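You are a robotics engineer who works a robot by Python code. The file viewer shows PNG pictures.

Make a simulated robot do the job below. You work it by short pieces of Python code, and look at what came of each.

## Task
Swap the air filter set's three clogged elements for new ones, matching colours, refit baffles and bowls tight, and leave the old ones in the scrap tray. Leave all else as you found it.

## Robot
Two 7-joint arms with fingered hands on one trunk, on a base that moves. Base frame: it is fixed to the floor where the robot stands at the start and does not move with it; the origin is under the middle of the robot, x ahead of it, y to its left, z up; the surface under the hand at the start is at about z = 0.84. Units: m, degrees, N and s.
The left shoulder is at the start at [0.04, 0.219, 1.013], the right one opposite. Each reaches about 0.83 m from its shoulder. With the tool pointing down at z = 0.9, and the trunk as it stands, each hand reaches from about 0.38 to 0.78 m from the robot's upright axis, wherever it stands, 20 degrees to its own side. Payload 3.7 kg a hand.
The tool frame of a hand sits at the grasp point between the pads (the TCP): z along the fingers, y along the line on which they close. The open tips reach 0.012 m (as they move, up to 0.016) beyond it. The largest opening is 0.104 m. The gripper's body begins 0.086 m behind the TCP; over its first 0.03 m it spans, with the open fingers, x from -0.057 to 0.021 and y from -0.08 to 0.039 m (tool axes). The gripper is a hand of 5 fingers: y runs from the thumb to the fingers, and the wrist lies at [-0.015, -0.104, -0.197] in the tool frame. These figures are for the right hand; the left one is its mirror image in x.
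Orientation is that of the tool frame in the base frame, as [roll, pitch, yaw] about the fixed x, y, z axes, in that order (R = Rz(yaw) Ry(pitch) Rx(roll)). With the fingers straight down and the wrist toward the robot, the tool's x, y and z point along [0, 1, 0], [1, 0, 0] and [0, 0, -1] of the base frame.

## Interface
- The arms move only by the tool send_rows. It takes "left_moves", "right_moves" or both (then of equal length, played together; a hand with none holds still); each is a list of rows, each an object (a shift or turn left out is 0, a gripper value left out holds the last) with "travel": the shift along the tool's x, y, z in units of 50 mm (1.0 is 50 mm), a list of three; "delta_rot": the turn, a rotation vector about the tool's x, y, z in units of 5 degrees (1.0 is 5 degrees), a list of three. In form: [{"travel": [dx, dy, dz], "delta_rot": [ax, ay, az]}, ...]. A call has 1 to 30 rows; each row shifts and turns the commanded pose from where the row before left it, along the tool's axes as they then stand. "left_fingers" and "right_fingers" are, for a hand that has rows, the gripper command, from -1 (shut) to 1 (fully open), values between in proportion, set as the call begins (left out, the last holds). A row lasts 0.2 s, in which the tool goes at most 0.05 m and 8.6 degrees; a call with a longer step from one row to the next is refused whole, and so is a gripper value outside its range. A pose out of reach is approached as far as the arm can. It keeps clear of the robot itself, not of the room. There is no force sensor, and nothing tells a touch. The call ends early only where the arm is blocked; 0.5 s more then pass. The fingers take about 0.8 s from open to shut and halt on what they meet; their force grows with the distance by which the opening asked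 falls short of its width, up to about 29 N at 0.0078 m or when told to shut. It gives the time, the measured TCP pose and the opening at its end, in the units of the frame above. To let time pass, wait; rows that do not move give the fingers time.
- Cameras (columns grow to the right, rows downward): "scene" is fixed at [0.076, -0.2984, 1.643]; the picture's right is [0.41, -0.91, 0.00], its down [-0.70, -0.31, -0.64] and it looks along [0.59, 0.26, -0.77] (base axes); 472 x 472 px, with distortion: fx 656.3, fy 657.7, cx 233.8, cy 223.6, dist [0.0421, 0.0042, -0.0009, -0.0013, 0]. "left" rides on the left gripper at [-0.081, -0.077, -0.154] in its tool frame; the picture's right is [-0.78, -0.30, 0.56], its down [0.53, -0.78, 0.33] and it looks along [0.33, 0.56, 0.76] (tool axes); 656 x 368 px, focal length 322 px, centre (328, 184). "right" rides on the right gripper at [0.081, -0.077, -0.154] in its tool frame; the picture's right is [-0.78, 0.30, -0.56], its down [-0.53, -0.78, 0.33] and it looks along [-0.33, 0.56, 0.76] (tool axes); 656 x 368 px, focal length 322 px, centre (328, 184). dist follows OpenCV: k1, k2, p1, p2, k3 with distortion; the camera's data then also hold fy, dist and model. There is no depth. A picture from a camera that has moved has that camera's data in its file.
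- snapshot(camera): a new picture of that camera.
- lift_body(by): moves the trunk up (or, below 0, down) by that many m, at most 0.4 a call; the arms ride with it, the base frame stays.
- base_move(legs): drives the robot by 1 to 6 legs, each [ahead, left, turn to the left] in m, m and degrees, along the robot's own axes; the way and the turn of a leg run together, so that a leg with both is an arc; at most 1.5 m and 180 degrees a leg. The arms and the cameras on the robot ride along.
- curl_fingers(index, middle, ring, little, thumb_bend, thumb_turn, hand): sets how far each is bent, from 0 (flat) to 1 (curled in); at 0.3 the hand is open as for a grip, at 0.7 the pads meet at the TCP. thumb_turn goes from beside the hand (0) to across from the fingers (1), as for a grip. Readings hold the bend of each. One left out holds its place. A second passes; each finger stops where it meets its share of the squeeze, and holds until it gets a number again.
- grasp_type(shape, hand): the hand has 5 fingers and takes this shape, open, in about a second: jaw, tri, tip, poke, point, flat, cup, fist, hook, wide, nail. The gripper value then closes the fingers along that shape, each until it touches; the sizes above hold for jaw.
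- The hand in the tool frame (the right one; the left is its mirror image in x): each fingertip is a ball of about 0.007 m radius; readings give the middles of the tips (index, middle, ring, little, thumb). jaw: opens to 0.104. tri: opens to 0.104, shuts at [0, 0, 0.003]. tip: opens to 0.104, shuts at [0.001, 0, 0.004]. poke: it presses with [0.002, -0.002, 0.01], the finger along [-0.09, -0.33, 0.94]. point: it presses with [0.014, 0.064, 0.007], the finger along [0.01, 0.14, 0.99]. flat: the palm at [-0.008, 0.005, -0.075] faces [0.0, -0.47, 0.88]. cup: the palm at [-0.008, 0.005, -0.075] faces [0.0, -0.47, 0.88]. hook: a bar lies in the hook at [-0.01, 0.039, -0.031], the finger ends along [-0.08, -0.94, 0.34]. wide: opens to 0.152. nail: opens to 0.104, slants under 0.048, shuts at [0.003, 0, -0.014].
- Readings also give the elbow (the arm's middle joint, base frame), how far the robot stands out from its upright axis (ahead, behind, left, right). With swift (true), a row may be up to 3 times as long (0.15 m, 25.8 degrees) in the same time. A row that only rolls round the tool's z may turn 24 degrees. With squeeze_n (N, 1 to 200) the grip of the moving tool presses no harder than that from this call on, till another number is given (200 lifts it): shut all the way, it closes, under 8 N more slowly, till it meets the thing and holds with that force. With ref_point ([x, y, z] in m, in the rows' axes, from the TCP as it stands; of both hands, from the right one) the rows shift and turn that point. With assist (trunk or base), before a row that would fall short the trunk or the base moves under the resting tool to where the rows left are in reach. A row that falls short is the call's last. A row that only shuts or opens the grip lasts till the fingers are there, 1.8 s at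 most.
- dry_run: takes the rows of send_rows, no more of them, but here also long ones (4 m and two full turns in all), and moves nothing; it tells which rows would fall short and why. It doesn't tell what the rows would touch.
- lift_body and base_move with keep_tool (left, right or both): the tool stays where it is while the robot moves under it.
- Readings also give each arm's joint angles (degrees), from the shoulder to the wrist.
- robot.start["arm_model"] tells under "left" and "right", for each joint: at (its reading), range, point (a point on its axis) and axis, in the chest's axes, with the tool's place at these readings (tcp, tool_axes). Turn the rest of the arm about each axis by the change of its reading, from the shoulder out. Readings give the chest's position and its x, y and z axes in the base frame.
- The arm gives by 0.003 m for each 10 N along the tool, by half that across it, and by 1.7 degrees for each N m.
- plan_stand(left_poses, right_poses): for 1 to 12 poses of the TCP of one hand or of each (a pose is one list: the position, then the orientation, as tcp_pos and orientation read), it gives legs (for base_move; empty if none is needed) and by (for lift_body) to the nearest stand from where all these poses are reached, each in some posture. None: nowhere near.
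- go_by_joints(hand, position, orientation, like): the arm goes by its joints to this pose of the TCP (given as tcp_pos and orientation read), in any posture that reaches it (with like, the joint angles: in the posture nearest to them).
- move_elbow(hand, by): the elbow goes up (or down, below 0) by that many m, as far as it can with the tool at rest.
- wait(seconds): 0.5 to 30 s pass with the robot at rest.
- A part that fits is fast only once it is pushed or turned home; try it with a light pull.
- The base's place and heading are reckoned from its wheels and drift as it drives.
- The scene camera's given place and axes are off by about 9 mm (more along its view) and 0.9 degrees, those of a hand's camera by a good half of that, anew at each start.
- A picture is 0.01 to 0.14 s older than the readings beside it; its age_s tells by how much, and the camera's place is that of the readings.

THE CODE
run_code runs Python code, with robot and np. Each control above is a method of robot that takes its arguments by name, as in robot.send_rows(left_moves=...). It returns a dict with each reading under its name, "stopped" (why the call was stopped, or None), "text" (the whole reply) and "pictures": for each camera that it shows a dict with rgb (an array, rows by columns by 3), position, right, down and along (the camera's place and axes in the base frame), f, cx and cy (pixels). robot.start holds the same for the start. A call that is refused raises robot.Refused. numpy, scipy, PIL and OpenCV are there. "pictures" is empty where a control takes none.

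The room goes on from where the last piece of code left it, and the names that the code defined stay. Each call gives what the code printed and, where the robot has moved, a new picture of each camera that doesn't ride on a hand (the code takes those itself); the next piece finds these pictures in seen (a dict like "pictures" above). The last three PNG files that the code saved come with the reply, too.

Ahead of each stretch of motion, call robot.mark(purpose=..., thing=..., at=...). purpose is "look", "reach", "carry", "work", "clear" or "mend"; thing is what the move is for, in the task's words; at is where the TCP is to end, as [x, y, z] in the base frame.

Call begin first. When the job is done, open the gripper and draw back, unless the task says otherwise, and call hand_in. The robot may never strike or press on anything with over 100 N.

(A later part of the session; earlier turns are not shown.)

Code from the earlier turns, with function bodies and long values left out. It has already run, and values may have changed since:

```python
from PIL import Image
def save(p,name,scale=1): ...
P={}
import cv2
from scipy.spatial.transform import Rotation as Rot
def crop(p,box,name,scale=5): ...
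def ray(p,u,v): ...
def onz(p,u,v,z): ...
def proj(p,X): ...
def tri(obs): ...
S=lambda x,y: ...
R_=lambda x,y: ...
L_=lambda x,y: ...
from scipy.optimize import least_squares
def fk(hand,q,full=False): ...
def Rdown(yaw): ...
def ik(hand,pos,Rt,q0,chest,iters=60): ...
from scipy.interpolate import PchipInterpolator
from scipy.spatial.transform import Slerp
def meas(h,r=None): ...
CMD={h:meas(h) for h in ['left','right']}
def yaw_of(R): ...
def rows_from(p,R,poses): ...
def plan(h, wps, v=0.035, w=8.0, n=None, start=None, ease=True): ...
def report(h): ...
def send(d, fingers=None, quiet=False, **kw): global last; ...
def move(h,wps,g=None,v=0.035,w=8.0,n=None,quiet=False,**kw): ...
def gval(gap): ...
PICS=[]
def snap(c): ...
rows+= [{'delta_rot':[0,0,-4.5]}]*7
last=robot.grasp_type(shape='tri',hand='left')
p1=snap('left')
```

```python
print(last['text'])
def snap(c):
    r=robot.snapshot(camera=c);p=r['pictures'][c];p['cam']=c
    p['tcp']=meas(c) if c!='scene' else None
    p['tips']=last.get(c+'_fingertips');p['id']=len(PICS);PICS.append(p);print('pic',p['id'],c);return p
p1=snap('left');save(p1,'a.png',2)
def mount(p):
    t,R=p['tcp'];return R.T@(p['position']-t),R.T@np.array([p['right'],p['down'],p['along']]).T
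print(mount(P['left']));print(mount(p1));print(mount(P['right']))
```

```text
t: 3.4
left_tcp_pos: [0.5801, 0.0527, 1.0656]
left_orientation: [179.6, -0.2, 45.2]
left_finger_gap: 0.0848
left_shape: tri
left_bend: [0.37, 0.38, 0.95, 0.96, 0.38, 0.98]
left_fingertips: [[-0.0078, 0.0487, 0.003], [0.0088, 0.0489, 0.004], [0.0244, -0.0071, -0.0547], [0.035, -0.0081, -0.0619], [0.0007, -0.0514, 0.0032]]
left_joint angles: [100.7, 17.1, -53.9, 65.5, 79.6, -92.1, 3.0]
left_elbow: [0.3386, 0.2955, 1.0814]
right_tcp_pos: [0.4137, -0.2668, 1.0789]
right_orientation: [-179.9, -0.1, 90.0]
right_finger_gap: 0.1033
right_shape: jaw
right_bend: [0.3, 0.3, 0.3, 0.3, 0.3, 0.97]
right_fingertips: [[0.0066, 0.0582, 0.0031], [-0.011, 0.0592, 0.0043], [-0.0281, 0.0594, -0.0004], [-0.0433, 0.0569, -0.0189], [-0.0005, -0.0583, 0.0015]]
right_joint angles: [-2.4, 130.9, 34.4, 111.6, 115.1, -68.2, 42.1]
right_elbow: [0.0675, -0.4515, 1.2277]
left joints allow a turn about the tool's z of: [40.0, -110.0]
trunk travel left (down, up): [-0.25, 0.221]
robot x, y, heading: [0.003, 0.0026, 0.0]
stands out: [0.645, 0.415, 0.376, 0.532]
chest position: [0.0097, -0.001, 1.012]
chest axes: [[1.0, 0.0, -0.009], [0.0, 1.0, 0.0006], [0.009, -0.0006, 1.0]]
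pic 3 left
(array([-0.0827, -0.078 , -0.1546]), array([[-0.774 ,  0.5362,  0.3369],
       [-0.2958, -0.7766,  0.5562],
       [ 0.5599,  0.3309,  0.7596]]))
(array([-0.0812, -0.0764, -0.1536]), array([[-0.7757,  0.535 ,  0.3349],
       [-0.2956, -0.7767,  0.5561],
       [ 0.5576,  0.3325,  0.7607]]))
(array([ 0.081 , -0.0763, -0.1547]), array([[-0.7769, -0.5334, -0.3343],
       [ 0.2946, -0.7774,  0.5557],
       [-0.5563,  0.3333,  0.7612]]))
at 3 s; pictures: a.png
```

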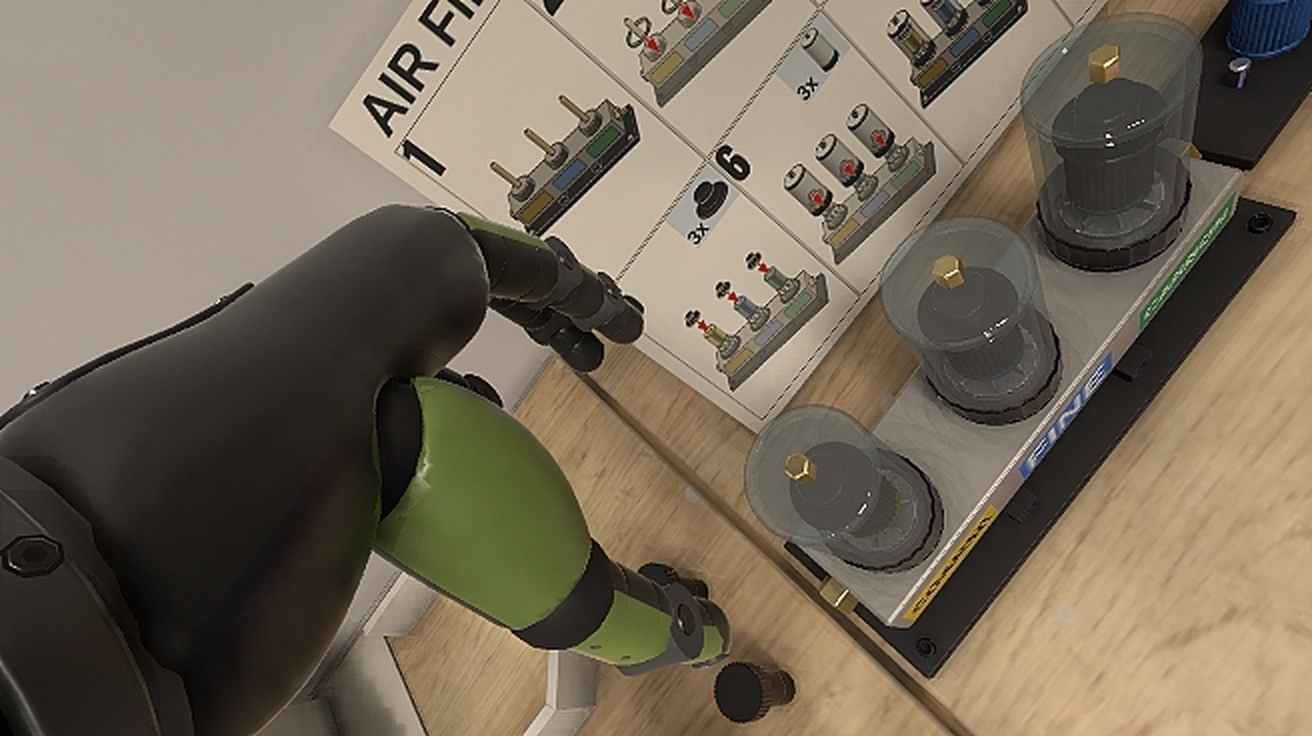

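```python
move('left',[([0.578,0.046,1.02],5)])
p2=snap('left');save(p2,'b.png',2)
s1=snap('scene');save(s1,'c.png',2.4)
print(last['text']);print(mount(p2))
```

```text
left t=5.0 pos [0.576  0.0465 1.0208] yaw 4.7 err mm [-2.   0.5  0.8] deg [ 0.01 -0.1  -0.3 ] gap 0.0848 stopped None
pic 4 left
pic 5 scene
t: 5.0
left_tcp_pos: [0.576, 0.0465, 1.0208]
left_orientation: [-180.0, -0.1, 4.7]
left_finger_gap: 0.0848
left_shape: tri
left_bend: [0.37, 0.38, 0.95, 0.96, 0.38, 0.98]
left_fingertips: [[-0.0078, 0.0487, 0.003], [0.0088, 0.0489, 0.004], [0.0244, -0.0071, -0.0547], [0.035, -0.0081, -0.0619], [0.0007, -0.0514, 0.0032]]
left_joint angles: [96.5, 10.7, -48.5, 48.0, 92.6, -99.4, -42.8]
left_elbow: [0.3526, 0.2621, 1.0582]
right_tcp_pos: [0.4138, -0.267, 1.0788]
right_orientation: [-179.9, 0.0, 90.0]
right_finger_gap: 0.1033
right_shape: jaw
right_bend: [0.3, 0.3, 0.3, 0.3, 0.3, 0.97]
right_fingertips: [[0.0066, 0.0582, 0.0031], [-0.011, 0.0592, 0.0043], [-0.0281, 0.0594, -0.0004], [-0.0433, 0.0569, -0.0189], [-0.0005, -0.0583, 0.0015]]
right_joint angles: [-2.4, 130.9, 34.4, 111.6, 115.1, -68.2, 42.1]
right_elbow: [0.0675, -0.4515, 1.2277]
left joints allow a turn about the tool's z of: [10.0, -160.0]
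trunk travel left (down, up): [-0.25, 0.221]
robot x, y, heading: [0.003, 0.0026, 0.0]
stands out: [0.639, 0.414, 0.341, 0.532]
chest position: [0.0099, -0.0012, 1.012]
chest axes: [[1.0, 0.0, -0.0092], [0.0, 1.0, 0.0008], [0.0092, -0.0008, 1.0]]
(array([-0.0833, -0.0762, -0.1533]), array([[-0.7744,  0.536 ,  0.336 ],
       [-0.2962, -0.7764,  0.5562],
       [ 0.5591,  0.3312,  0.76  ]]))
at 5 s; pictures: scene, b.png, c.png
```

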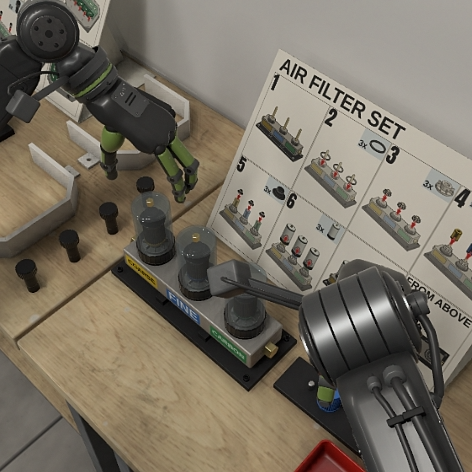

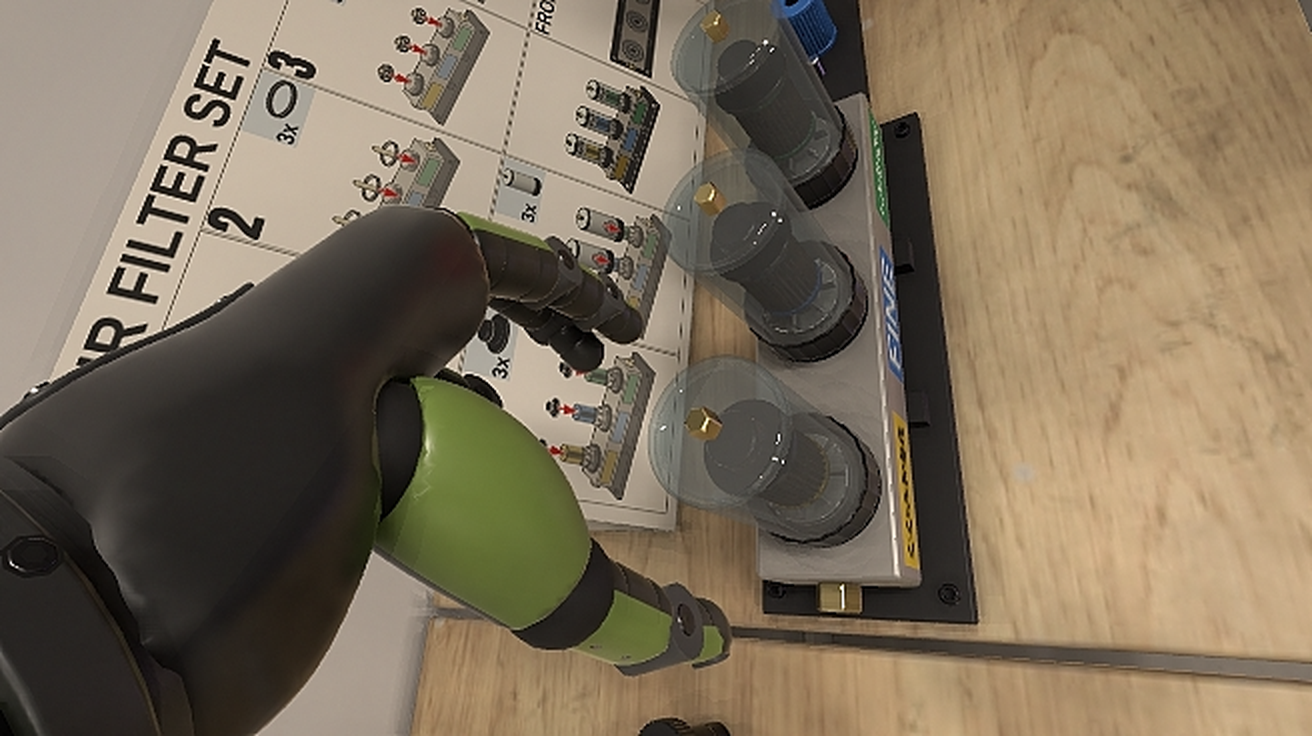

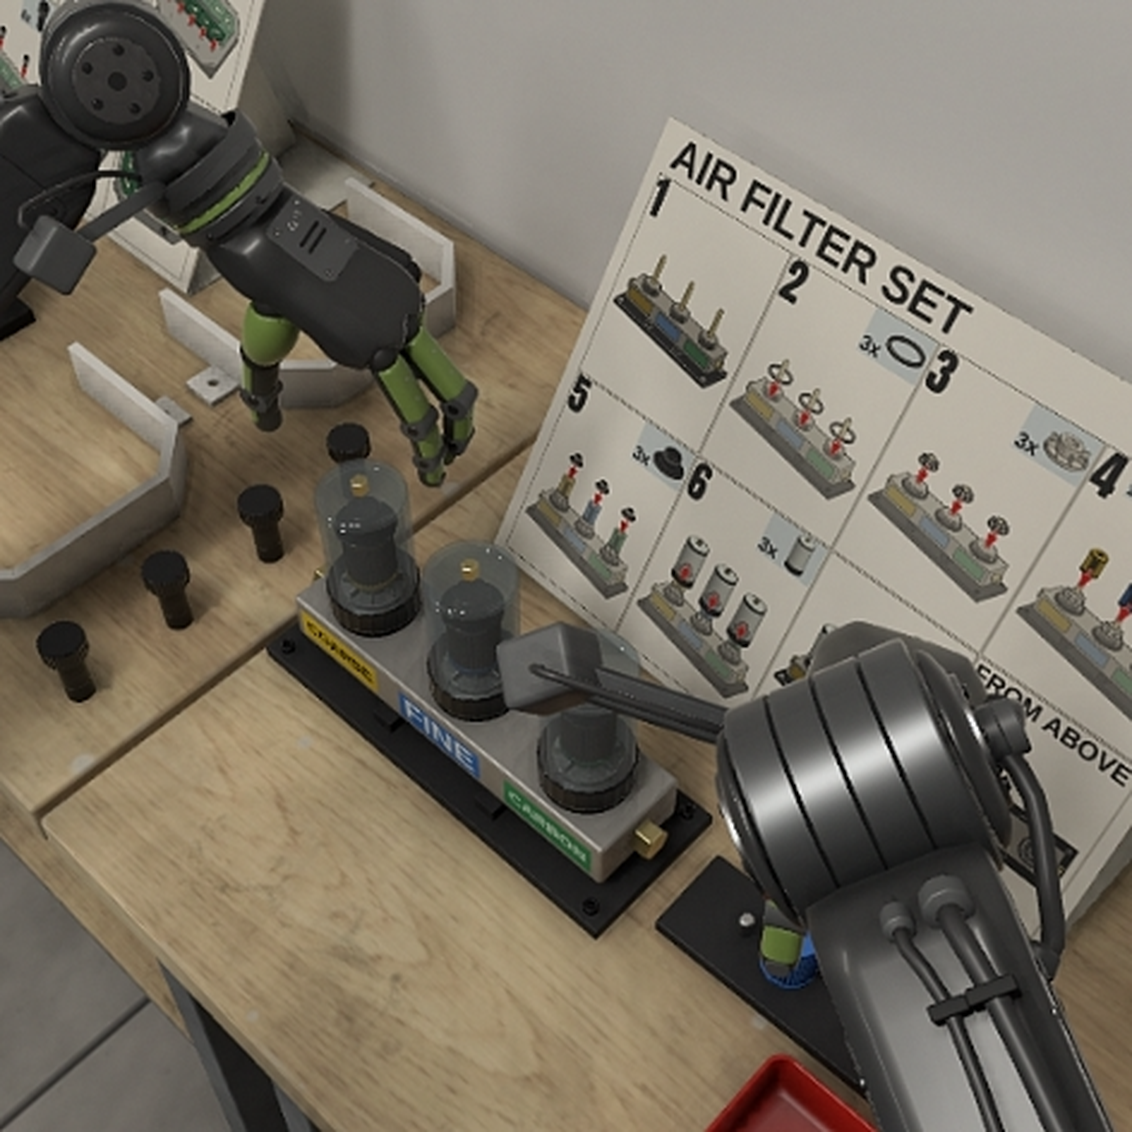

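```python
def rect(p,O,U,V,W,H,res):
    a,b=np.meshgrid(np.arange(W)*res,np.arange(H)*res)
    X=O+a[...,None]*U+b[...,None]*V
    uv=proj(p,X.reshape(-1,3)).reshape(H,W,2).astype(np.float32)
    dep=((X-p['position'])@p['along'])
    uv[dep<0.02]=-100
    return cv2.remap(np.asarray(p['rgb']).astype(np.uint8),uv[...,0]-0.5,uv[...,1]-0.5,cv2.INTER_CUBIC),uv
sift=cv2.SIFT_create(contrastThreshold=0.015)
def feats(p,pl):
    im,uv=rect(p,*pl)
    g=cv2.cvtColor(im,cv2.COLOR_RGB2GRAY)
    m=cv2.erode((g>0).astype(np.uint8),np.ones((9,9)))
    g=cv2.createCLAHE(3,(8,8)).apply(g)
    k,d=sift.detectAndCompute(g,m)
    return np.array([x.pt for x in k]),d,im
bl=np.array([0.6827,0.0128,0.83]);br=np.array([0.5111,-0.3812,0.83]);Ub=(br-bl)/np.linalg.norm(br-bl)
nb=np.array([-Ub[1],Ub[0],0]);Vb=-(nb*np.sin(np.radians(22))+np.array([0,0,1])*np.cos(np.radians(22)))
PLB=(bl-0.02*Ub-0.34*Vb,Ub,Vb,600,450,0.0008)
PLT=(np.array([0.75,0.25,0.83]),np.array([0,-1.,0]),np.array([-1.,0,0]),900,640,0.0008)
ids=[0,1,2,3,4]
ims=[rect(PICS[i],*PLB)[0] for i in ids]
Image.fromarray(np.vstack([np.hstack(ims[:3]),np.hstack(ims[3:]+[ims[0]*0])])).save('a.png')
ims=[cv2.resize(rect(PICS[i],*PLT)[0],(630,448)) for i in ids]
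Image.fromarray(np.vstack([np.hstack(ims[:3]),np.hstack(ims[3:]+[ims[0]*0])])).save('b.png')
```

```text
at 5 s; pictures: a.png, b.png
```

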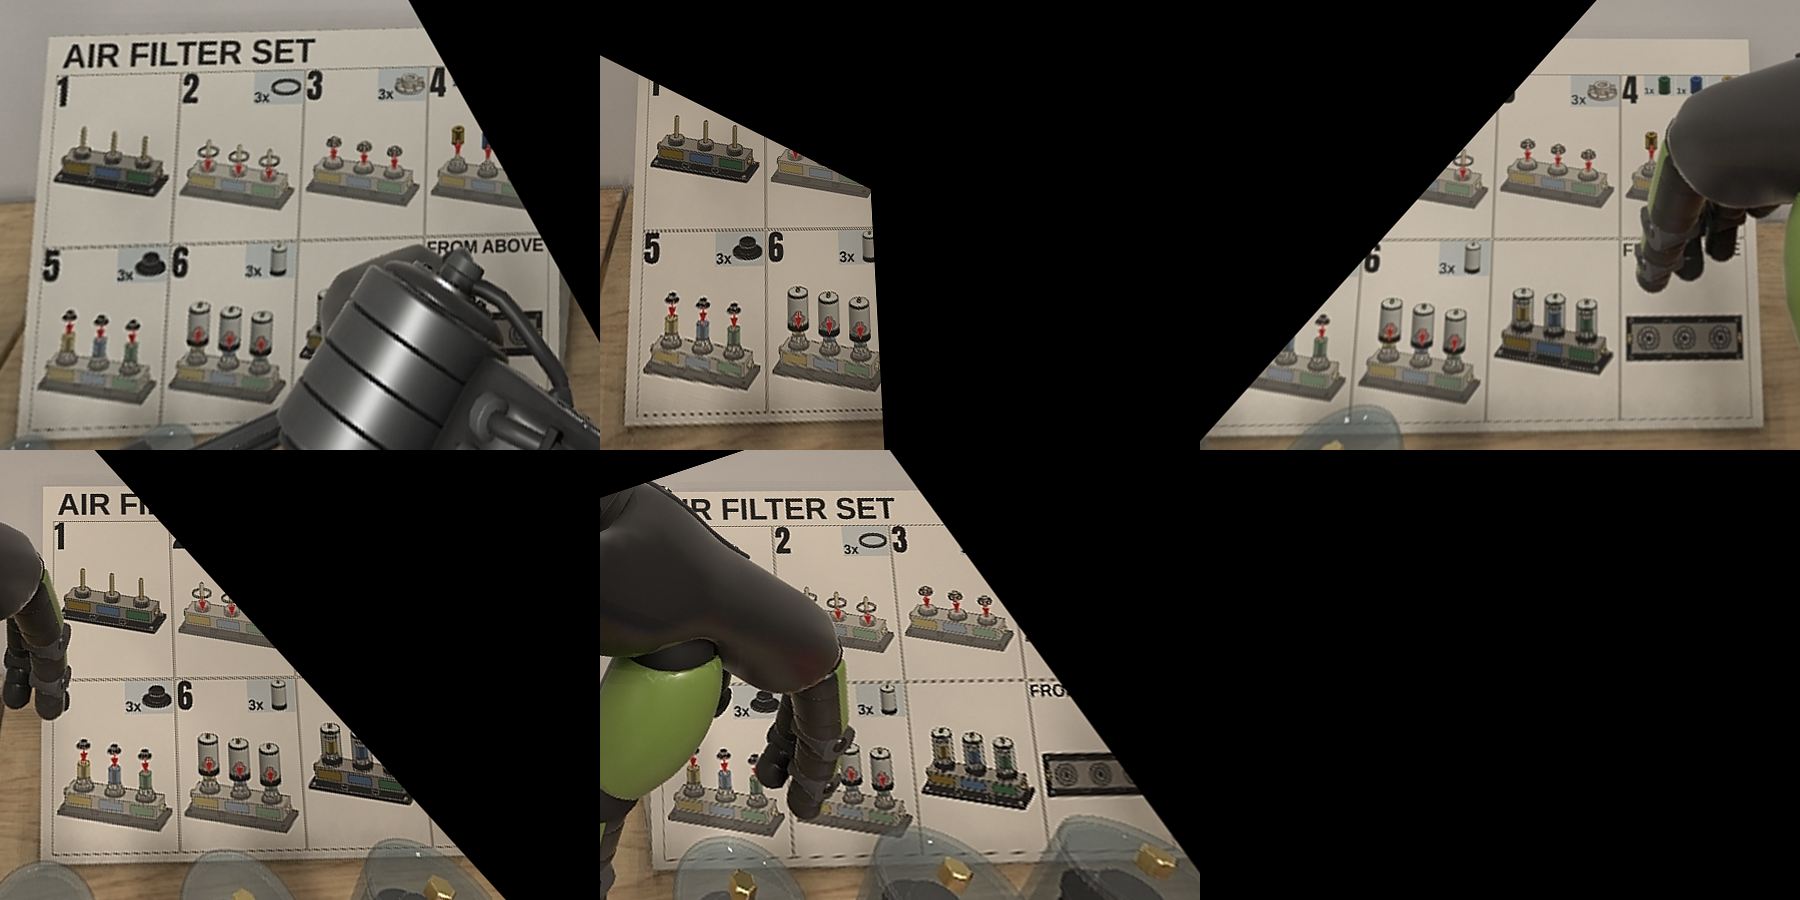

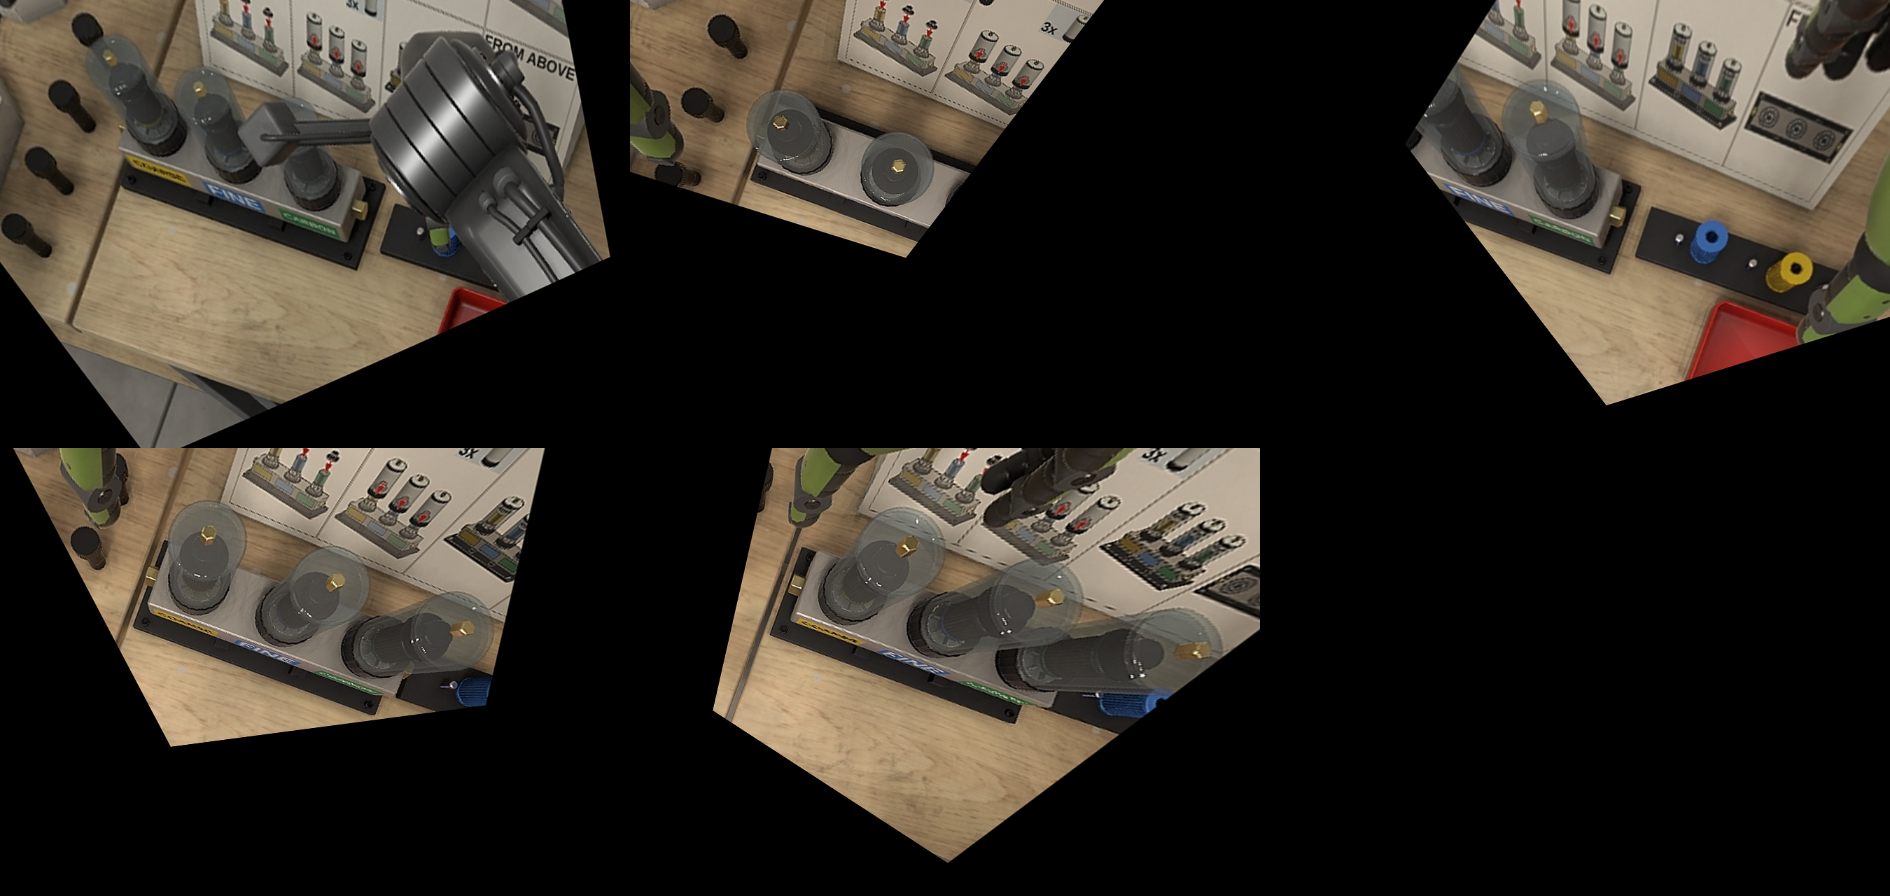

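```python
def rays(p,uv):
    uv=np.asarray(uv,float).reshape(-1,2);fy=p.get('fy',p['f'])
    if 'dist' in p and p['dist'] is not None:
        K=np.array([[p['f'],0,p['cx']],[0,fy,p['cy']],[0,0,1]])
        xy=cv2.undistortPoints(uv[:,None,:],K,np.array(p['dist'],float))[:,0]
    else: xy=np.c_[(uv[:,0]-p['cx'])/p['f'],(uv[:,1]-p['cy'])/fy]
    return np.c_[xy,np.ones(len(xy))]
def camR(p):
    M=np.array([p['right'],p['down'],p['along']]).T;u,s,vt=np.linalg.svd(M);return u@vt
def withpose(p,t,R):
    q=dict(p);q['position']=t;q['right'],q['down'],q['along']=R.T;return q
MN={'left':(np.array([-0.0815,-0.0765,-0.154]),camR(dict(right=[-0.7755,-0.2957,0.558],down=[0.535,-0.7767,0.332],along=[0.335,0.556,0.7605]))),
    'right':(np.array([0.0815,-0.0765,-0.154]),camR(dict(right=[-0.7755,0.2957,-0.558],down=[-0.535,-0.7767,0.332],along=[-0.335,0.556,0.7605])))}
USE_TCP=False
def basepose(p):
    if p['cam']=='scene' or not USE_TCP: return np.array(p['position'],float),camR(p)
    t,R=p['tcp'];m=MN[p['cam']];return t+R@m[0],R@m[1]
def app(t,R,x): return t+R@x[:3],R@Rot.from_rotvec(x[3:]).as_matrix()
CAL=dict(m={c:np.zeros(6) for c in ['scene','left','right']},d={},bz=0.83,board=np.zeros(3))
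def cpose(p,cal=None):
    cal=cal or CAL
    t,R=app(*basepose(p),cal['m'][p['cam']])
    k=pkey(p)
    if k in cal['d']: t,R=app(t,R,cal['d'][k])
    return t,R
def pkey(p): return 'scene' if p['cam']=='scene' else p['id']
for i,p in enumerate(PICS): p['id']=i
def C(p): 
    if isinstance(p,int): p=PICS[p]
    return withpose(p,*cpose(p))
def planes(cal=None):
    cal=cal or CAL
    b=cal['board'];Rb=Rot.from_rotvec(b[1]*Ub+b[2]*Vb).as_matrix();n0=np.cross(Ub,Vb)
    c=(bl+br)/2-0.15*Vb
    O=c+b[0]*n0+Rb@(PLB[0]-c)
    return {'board':(O,Rb@Ub,Rb@Vb,600,450,0.0008),'bench':(np.array([0.75,0.25,cal['bz']]),PLT[1],PLT[2],1000,640,0.0008)}
# masks of the robot's own hand in its pictures
def handmask(p):
    H,W=p['rgb'].shape[:2];m=np.ones((H,W),np.uint8)
    if p['cam']!='scene':
        poly=np.array([[0,195],[120,135],[195,95],[250,100],[335,140],[375,200],[385,368],[0,368]])
        if p['cam']=='right': poly=np.c_[656-poly[:,0],poly[:,1]]
        cv2.fillPoly(m,[poly],0)
    return m
def rectg(p,name):
    pl=planes()[name];q=C(p);im,uv=rect(q,*pl)
    m=cv2.remap(handmask(p),uv[...,0]-0.5,uv[...,1]-0.5,cv2.INTER_NEAREST)
    O,U,V,W,H,res=pl;a,b=np.meshgrid(np.arange(W)*res,np.arange(H)*res);X=O+a[...,None]*U+b[...,None]*V
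    if name=='board': m&=((a>0.03)&(a<0.445)&(b>0.035)&(b<0.335)).astype(np.uint8)
    else:
        m&=(((X-bl)@nb<-0.01)&((X-bl)@nb>-0.33)).astype(np.uint8)
        f=im.astype(float);wood=(f[...,0]>f[...,2]*1.25)&(f[...,0]>80)&(f[...,1]>f[...,0]*0.68)&(f[...,1]<f[...,0]*0.95)&(f[...,2]>0.35*f[...,0])
        m&=cv2.morphologyEx(wood.astype(np.uint8),cv2.MORPH_CLOSE,np.ones((15,15)))
    g=cv2.cvtColor(im,cv2.COLOR_RGB2GRAY).astype(np.float32)
    g=cv2.GaussianBlur(g,(0,0),1.1)-cv2.GaussianBlur(g,(0,0),7)
    return g,m,uv
def match(A,B,sr=4,hw=14,step=18,thr=0.8):
    ga,ma,ua=A;gb,mb,ub=B;H,W=ga.shape
    ok=cv2.erode(ma&mb,np.ones((2*hw+9,2*hw+9)));out=[]
    for y in range(hw+sr,H-hw-sr-1,step):
        for x in range(hw+sr,W-hw-sr-1,step):
            if not ok[y,x]:continue
            T=ga[y-hw:y+hw+1,x-hw:x+hw+1]
            gy,gx=np.gradient(T);ev=np.linalg.eigvalsh([[np.mean(gx*gx),np.mean(gx*gy)],[np.mean(gx*gy),np.mean(gy*gy)]])
            if ev[0]<0.12*ev[1] or ev[0]<0.08:continue
            r=cv2.matchTemplate(gb[y-hw-sr:y+hw+sr+1,x-hw-sr:x+hw+sr+1],T,cv2.TM_CCOEFF_NORMED)
            j,i=np.unravel_index(r.argmax(),r.shape)
            if r[j,i]<thr or min(i,j)==0 or max(i,j)==2*sr:continue
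            g=np.array([r[j,i+1]-r[j,i-1],r[j+1,i]-r[j-1,i]])/2;hx=(r[j+1,i+1]-r[j+1,i-1]-r[j-1,i+1]+r[j-1,i-1])/4
            Hh=np.array([[r[j,i+1]-2*r[j,i]+r[j,i-1],hx],[hx,r[j+1,i]-2*r[j,i]+r[j-1,i]]]);d=-np.linalg.solve(Hh,g)
            if np.abs(d).max()>1.2:continue
            xb,yb=x+i-sr+d[0],y+j-sr+d[1]
            vb=[cv2.getRectSubPix(np.ascontiguousarray(ub[int(yb)-1:int(yb)+3,int(xb)-1:int(xb)+3,k]),(1,1),(float(xb-int(xb)+1),float(yb-int(yb)+1)))[0,0] for k in (0,1)]
            out.append([*ua[y,x],*vb])
    return np.array(out).reshape(-1,4)
def allmatch(ids,sr,pairs=None):
    M=[]
    for name in ['board','bench']:
        G={i:rectg(PICS[i],name) for i in ids}
        for a,b in (pairs or [(a,b) for a in ids for b in ids if a<b]):
            m=match(G[a],G[b],sr,thr=0.8 if name=='board' else 0.75)
            if len(m)>=3: M.append((a,b,name,m,rays(PICS[a],m[:,:2]),rays(PICS[b],m[:,2:])))
    return M
def BA(M,PTS={},sd=(0.0007,0.0015),verbose=True):
    global CAL
    ids=sorted({i for m in M for i in m[:2]}|{o[0] for v in PTS.values() for o in v})
    hid=[i for i in ids if PICS[i]['cam']!='scene'];cs=['scene','left','right']
    BP={i:basepose(PICS[i]) for i in ids}
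    PR={k:[(o[0],rays(PICS[o[0]],o[1:3])[0]) for o in v] for k,v in PTS.items()}
    def un(x): return dict(m={c:x[6*k:6*k+6] for k,c in enumerate(cs)},bz=x[18],board=x[19:22],d={i:x[22+6*k:28+6*k] for k,i in enumerate(hid)})
    x0=np.r_[np.concatenate([CAL['m'][c] for c in cs]),CAL['bz'],CAL['board'],np.concatenate([CAL['d'].get(i,np.zeros(6)) for i in hid])]
    def res(x,detail=False):
        cal=un(x);pl=planes(cal);T={}
        for i in ids:
            t,R=app(*BP[i],cal['m'][PICS[i]['cam']]);T[i]=app(t,R,cal['d'][i]) if i in cal['d'] else (t,R)
        r=[];det=[]
        for a,b,name,m,ra,rb in M:
            O,U,V=pl[name][:3];n=np.cross(U,V);ta,Ra=T[a];tb,Rb=T[b]
            da=ra@Ra.T;X=ta+da*(((O-ta)@n)/(da@n))[:,None];Y=(X-tb)@Rb
            e=(Y[:,:2]/Y[:,2:]-rb[:,:2])*PICS[b]['f'];en=np.linalg.norm(e,axis=1,keepdims=True)/0.35+1e-9
            r.append((e/0.35*np.sqrt(np.log1p(en**2))/en).ravel()*min(1,np.sqrt(25/len(e))));det.append((a,b,name,len(e),round(float(np.median(en)*0.35),2)))
        XS={}
        for k,v in PR.items():
            A=np.zeros((3,3));bb=np.zeros(3)
            for i,d in v:
                t,R=T[i];d=R@d;d/=np.linalg.norm(d);Mx=np.eye(3)-np.outer(d,d);A+=Mx;bb+=Mx@t
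            X=np.linalg.solve(A,bb);es=[]
            for i,d in v:
                t,R=T[i];Y=(X-t)@R;e=(Y[:2]/Y[2]-d[:2])*PICS[i]['f'];r.append(e/0.7);es.append(round(float(np.linalg.norm(e)),1))
            XS[k]=(X,es)
        for c in cs: r.append(cal['m'][c]/(np.repeat([0.008,0.012] if c=='scene' else [0.0035,0.006],3)))
        for i in hid: r.append(cal['d'][i]/np.repeat(sd,3))
        return (det,XS) if detail else np.concatenate(r)
    s=least_squares(res,x0,x_scale=0.001,max_nfev=40);CAL=un(s.x);det,XS=res(s.x,True)
    if verbose:
        print('cost',s.cost,'bz',CAL['bz'],'board',CAL['board'])
        for c in cs: print(c,(CAL['m'][c][:3]*1000).round(1),np.degrees(CAL['m'][c][3:]).round(2))
        for i in hid: print(i,PICS[i]['cam'],(CAL['d'][i][:3]*1000).round(1),np.degrees(CAL['d'][i][3:]).round(2))
        if verbose>1: print(det)
        for k,v in XS.items(): print(k,v[0],v[1])
    return XS
o=lambda t:(t[0]['id'],t[1],t[2])
PTS={'plugY':[o(S(248,152)),o(L_(204,377)),(3,797/2,463/2),(4,699/2,422/2)],
 'plugB':[o(S(480,328)),o(L_(869,318)),(3,947/2,265/2),(4,706/2,193/2)],
 'plugG':[o(R_(765,335)),(3,1104/2,56/2),(4,712/2,20/2)],
 'sFL':[o(S(98,493)),o(L_(248,650)),(3,926/2,647/2),(4,950/2,594/2)],
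 'sFR':[o(S(731,1038)),o(R_(617,1012)),(3,1260/2,221/2),(4,902/2,129/2)],
 'pin1':[o(S(1057,1067)),o(R_(1040,1110)),(3,1242/2,66/2)]}
import time
for sr in [18,5,3]:
    t0=time.time();M=allmatch([0,1,2,3,4],sr);XS=BA(M,PTS,verbose=2 if sr==3 else 0);print(time.time()-t0)
USE_TCP=True;XS=BA(M,PTS)
```

```text
7.747822523117065
4.661149740219116
cost 47.23399444382973 bz 0.8445123554639724 board [ 0.0013 -0.1406 -0.0187]
scene [-5.9 -4.2 -4. ] [-0.05  0.48  0.5 ]
left [ 1.5  6.3 -6.4] [-0.21  0.48 -0.19]
right [ 1.7 -1.   5.5] [-0.22  0.49 -0.39]
1 left [ 0.2 -0.   0.3] [ 0.02  0.01 -0.05]
2 right [ 0.1 -0.   0.2] [-0.01  0.03 -0.02]
3 left [ 0.4  0.3 -0.5] [-0.03 -0.02  0.05]
4 left [-0.5  0.   0. ] [-0.    0.04 -0.02]
[(0, 1, 'board', 93, 0.09), (0, 2, 'board', 97, 0.09), (0, 3, 'board', 106, 0.08), (0, 4, 'board', 66, 0.06), (1, 2, 'board', 36, 0.08), (1, 3, 'board', 73, 0.05), (2, 3, 'board', 58, 0.08), (2, 4, 'board', 59, 0.09), (3, 4, 'board', 17, 0.05), (0, 1, 'bench', 3, 0.08), (0, 2, 'bench', 24, 0.11), (0, 3, 'bench', 18, 0.11), (0, 4, 'bench', 105, 0.09), (1, 3, 'bench', 3, 0.17), (2, 4, 'bench', 18, 0.07), (3, 4, 'bench', 25, 0.08)]
plugY [0.5598 0.0353 1.0082] [0.3, 0.1, 1.2, 0.9]
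plugB [ 0.5302 -0.0454  1.0084] [0.1, 0.7, 0.3, 0.4]
plugG [ 0.5007 -0.1252  1.0086] [0.2, 0.3, 0.4]
sFL [0.5353 0.0887 0.859 ] [0.3, 0.4, 0.5, 0.4]
sFR [ 0.4479 -0.1508  0.8579] [0.3, 0.1, 0.7, 0.4]
pin1 [ 0.4686 -0.232   0.8674] [0.4, 0.6, 1.2]
5.124408483505249
cost 46.38675075999733 bz 0.8453575931856523 board [ 0.0013 -0.1402 -0.0196]
scene [-6.1 -5.1 -1.3] [-0.02  0.47  0.47]
left [ 1.6  6.3 -6.1] [-0.23  0.4  -0.15]
right [ 2.  -2.6  5.9] [-0.18  0.44 -0.28]
1 left [ 0.3 -0.1 -0.5] [ 0.02 -0.02 -0.02]
2 right [ 0.1 -0.1  0.2] [-0.01  0.03 -0.02]
3 left [-0.4  0.6  0.2] [-0.02 -0.   -0.01]
4 left [ 0.2 -0.3  0.1] [-0.01  0.05  0.01]
plugY [0.5607 0.0358 1.0087] [0.3, 0.3, 1.3, 0.9]
plugB [ 0.5313 -0.0447  1.0089] [0.1, 0.9, 0.5, 0.4]
plugG [ 0.5018 -0.1243  1.0091] [0.2, 0.2, 0.3]
sFL [0.5364 0.0891 0.8598] [0.3, 0.4, 0.5, 0.4]
sFR [ 0.4493 -0.1498  0.8587] [0.3, 0.1, 0.7, 0.4]
pin1 [ 0.4701 -0.2308  0.8681] [0.4, 0.6, 1.2]
at 5 s; pictures: none, as the robot has not moved
```

```python
from PIL import ImageDraw
def overlay(p,box,scale,curves=(),pts=(),name=None,gamma=1.0,grid=False):
    a=np.asarray(p['rgb']).astype(float)/255
    im=Image.fromarray((a**gamma*255).astype(np.uint8)).crop(box);im=im.resize((int(im.width*scale),int(im.height*scale)),Image.BICUBIC)
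    d=ImageDraw.Draw(im);o=np.array(box[:2])
    for c in curves:
        uv=(proj(p,c)-o)*scale
        for u in uv: d.ellipse([u[0]-0.8,u[1]-0.8,u[0]+0.8,u[1]+0.8],fill=(255,0,255))
    for X in pts:
        u=(proj(p,X)-o)*scale;d.line([u[0]-5,u[1],u[0]+5,u[1]],fill=(255,0,0));d.line([u[0],u[1]-5,u[0],u[1]+5],fill=(255,0,0))
    if name: im.save(name)
    return im
def circ(c,r,R=np.eye(3),n=48):
    a=np.linspace(0,2*np.pi,n,endpoint=False);return np.array(c)+r*(np.cos(a)[:,None]*R[:,0]+np.sin(a)[:,None]*R[:,1])
def ball(p,c,r=0.007):
    d=c-p['position'];d/=np.linalg.norm(d);u=np.cross(d,[0,0,1]);u/=np.linalg.norm(u);return circ(c,r,np.array([u,np.cross(d,u),d]).T,24)
def cat(ims,name,vert=False):
    W=max(i.width for i in ims) if vert else sum(i.width for i in ims);H=sum(i.height for i in ims) if vert else max(i.height for i in ims)
    o=Image.new('RGB',(W,H));k=0
    for i in ims: o.paste(i,(0,k) if vert else (k,0));k+=i.height if vert else i.width
    o.save(name);return o
t,R=PICS[4]['tcp'];tips=[t+R@np.array(x) for x in PICS[4]['tips']]
q=C(4);a=overlay(q,(260,120,400,350),4,[ball(q,x) for x in tips],gamma=0.6)
q=C(5);b=overlay(q,(90,130,210,240),8,[ball(q,x) for x in tips],gamma=0.6)
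cat([a,b],'a.png')
t,R=PICS[2]['tcp'];tips=[t+R@np.array(x) for x in robot.start['right_fingertips']]
q=C(2);a=overlay(q,(250,120,420,368),4,[ball(q,x) for x in tips],gamma=0.6)
q=C(0);b=overlay(q,(290,360,370,430),8,[ball(q,x) for x in tips],gamma=0.6)
cat([a,b],'b.png')
```

```text
at 5 s; pictures: a.png, b.png
```

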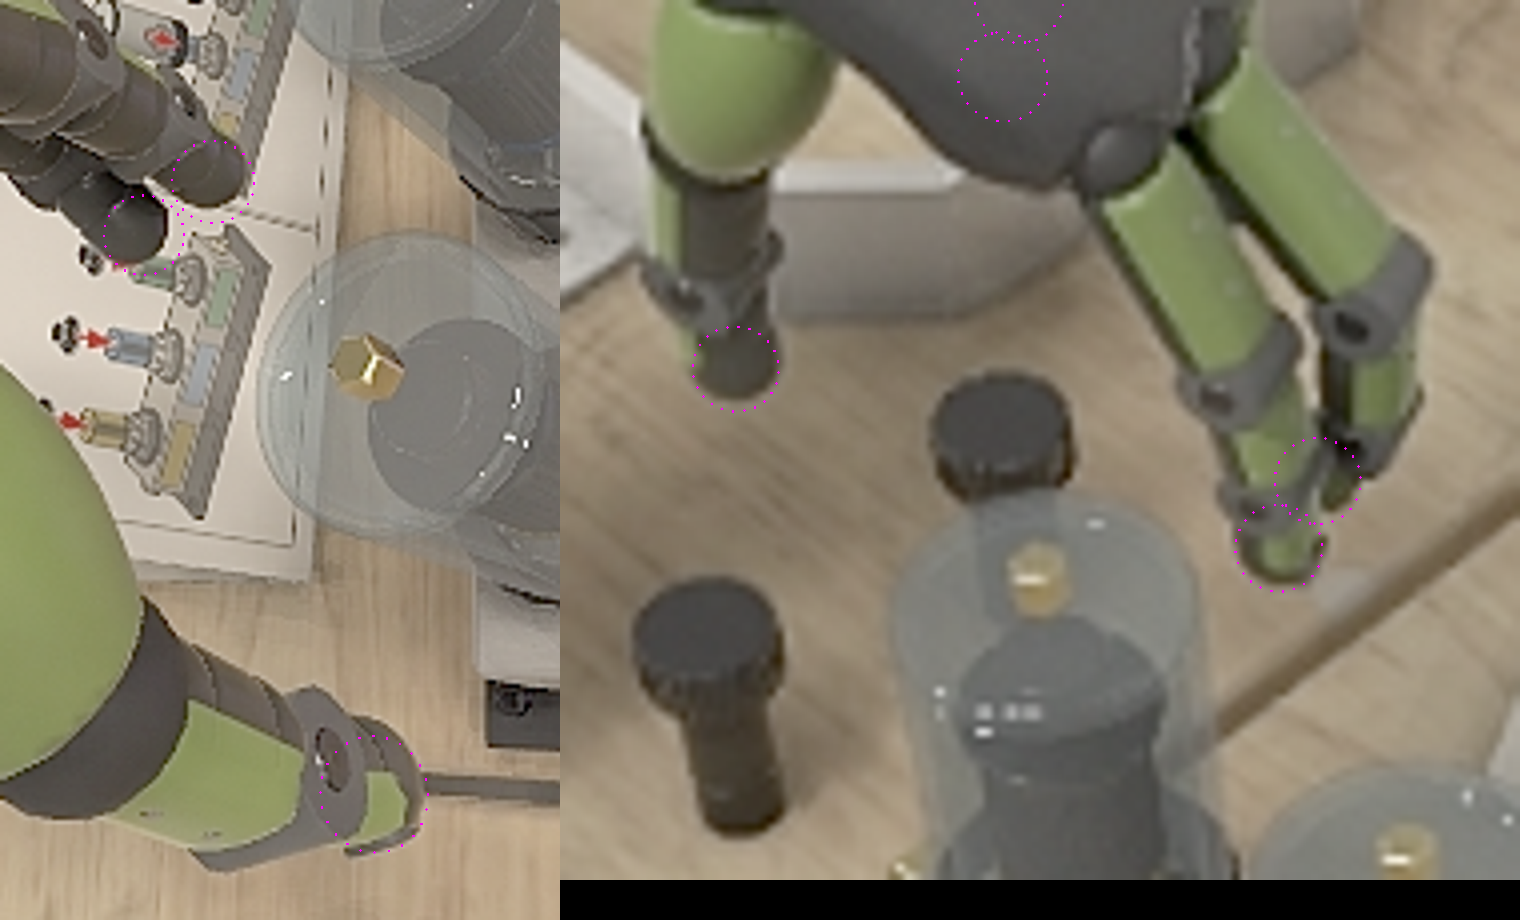

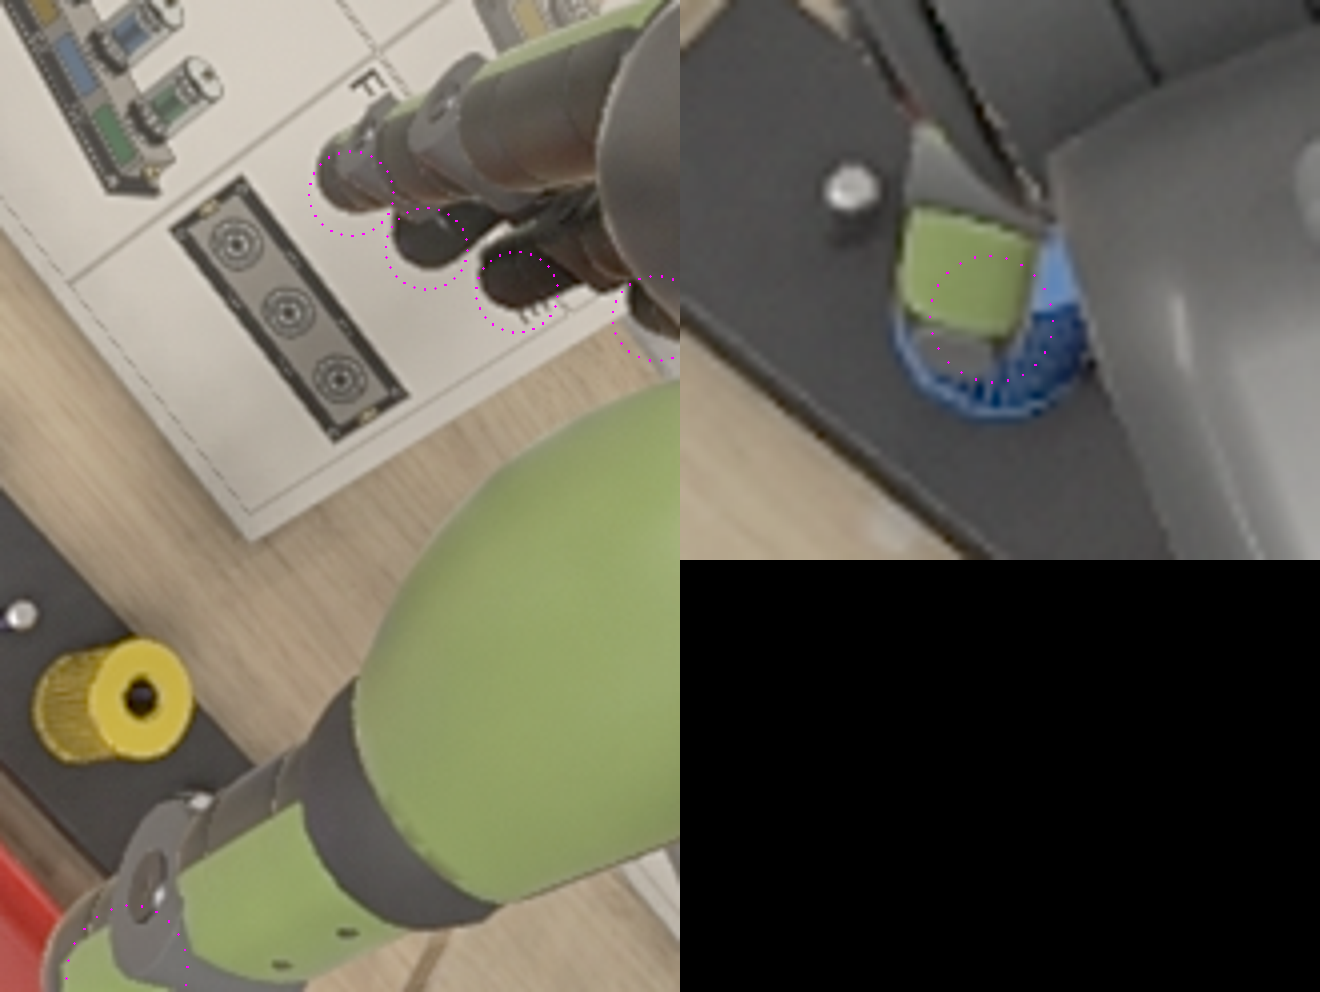

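```python
ST=np.array([XS[k][0][:2] for k in ['plugY','plugB','plugG']]);print(ST,np.linalg.norm(np.diff(ST,axis=0),axis=1))
def model(s): return [circ([*s,1.0005],0.0255),circ([*s,0.8995],0.028),circ([*s,0.9115],0.028),circ([*s,0.966],0.018),circ([*s,0.977],0.009)]
cur=sum([model(s) for s in ST],[])
q=C(4);a=overlay(q,(310,60,500,320),4,cur,gamma=0.7)
q=C(3);b=overlay(q,(360,90,560,350),4,cur,gamma=0.7)
cat([a,b],'a.png')
q=C(2);a=overlay(q,(0,0,210,230),5,cur,gamma=0.7,name='b.png')
print(tri([(C(0),*S(752,922)[1:]),(C(2),*R_(677,897)[1:]),(C(3),1243/2,172/2)]))
print(tri([(C(0),*S(120,398)[1:]),(C(1),*L_(203,598)[1:]),(C(3),893/2,622/2)]))
```

```text
[[ 0.5607  0.0358]
 [ 0.5313 -0.0447]
 [ 0.5018 -0.1243]] [0.0857 0.0849]
(array([ 0.4605, -0.1497,  0.9012]), [0.0002, 0.0006, 0.0008])
(array([0.5447, 0.0812, 0.8998]), [0.0002, 0.0011, 0.0011])
at 5 s; pictures: a.png, b.png
```

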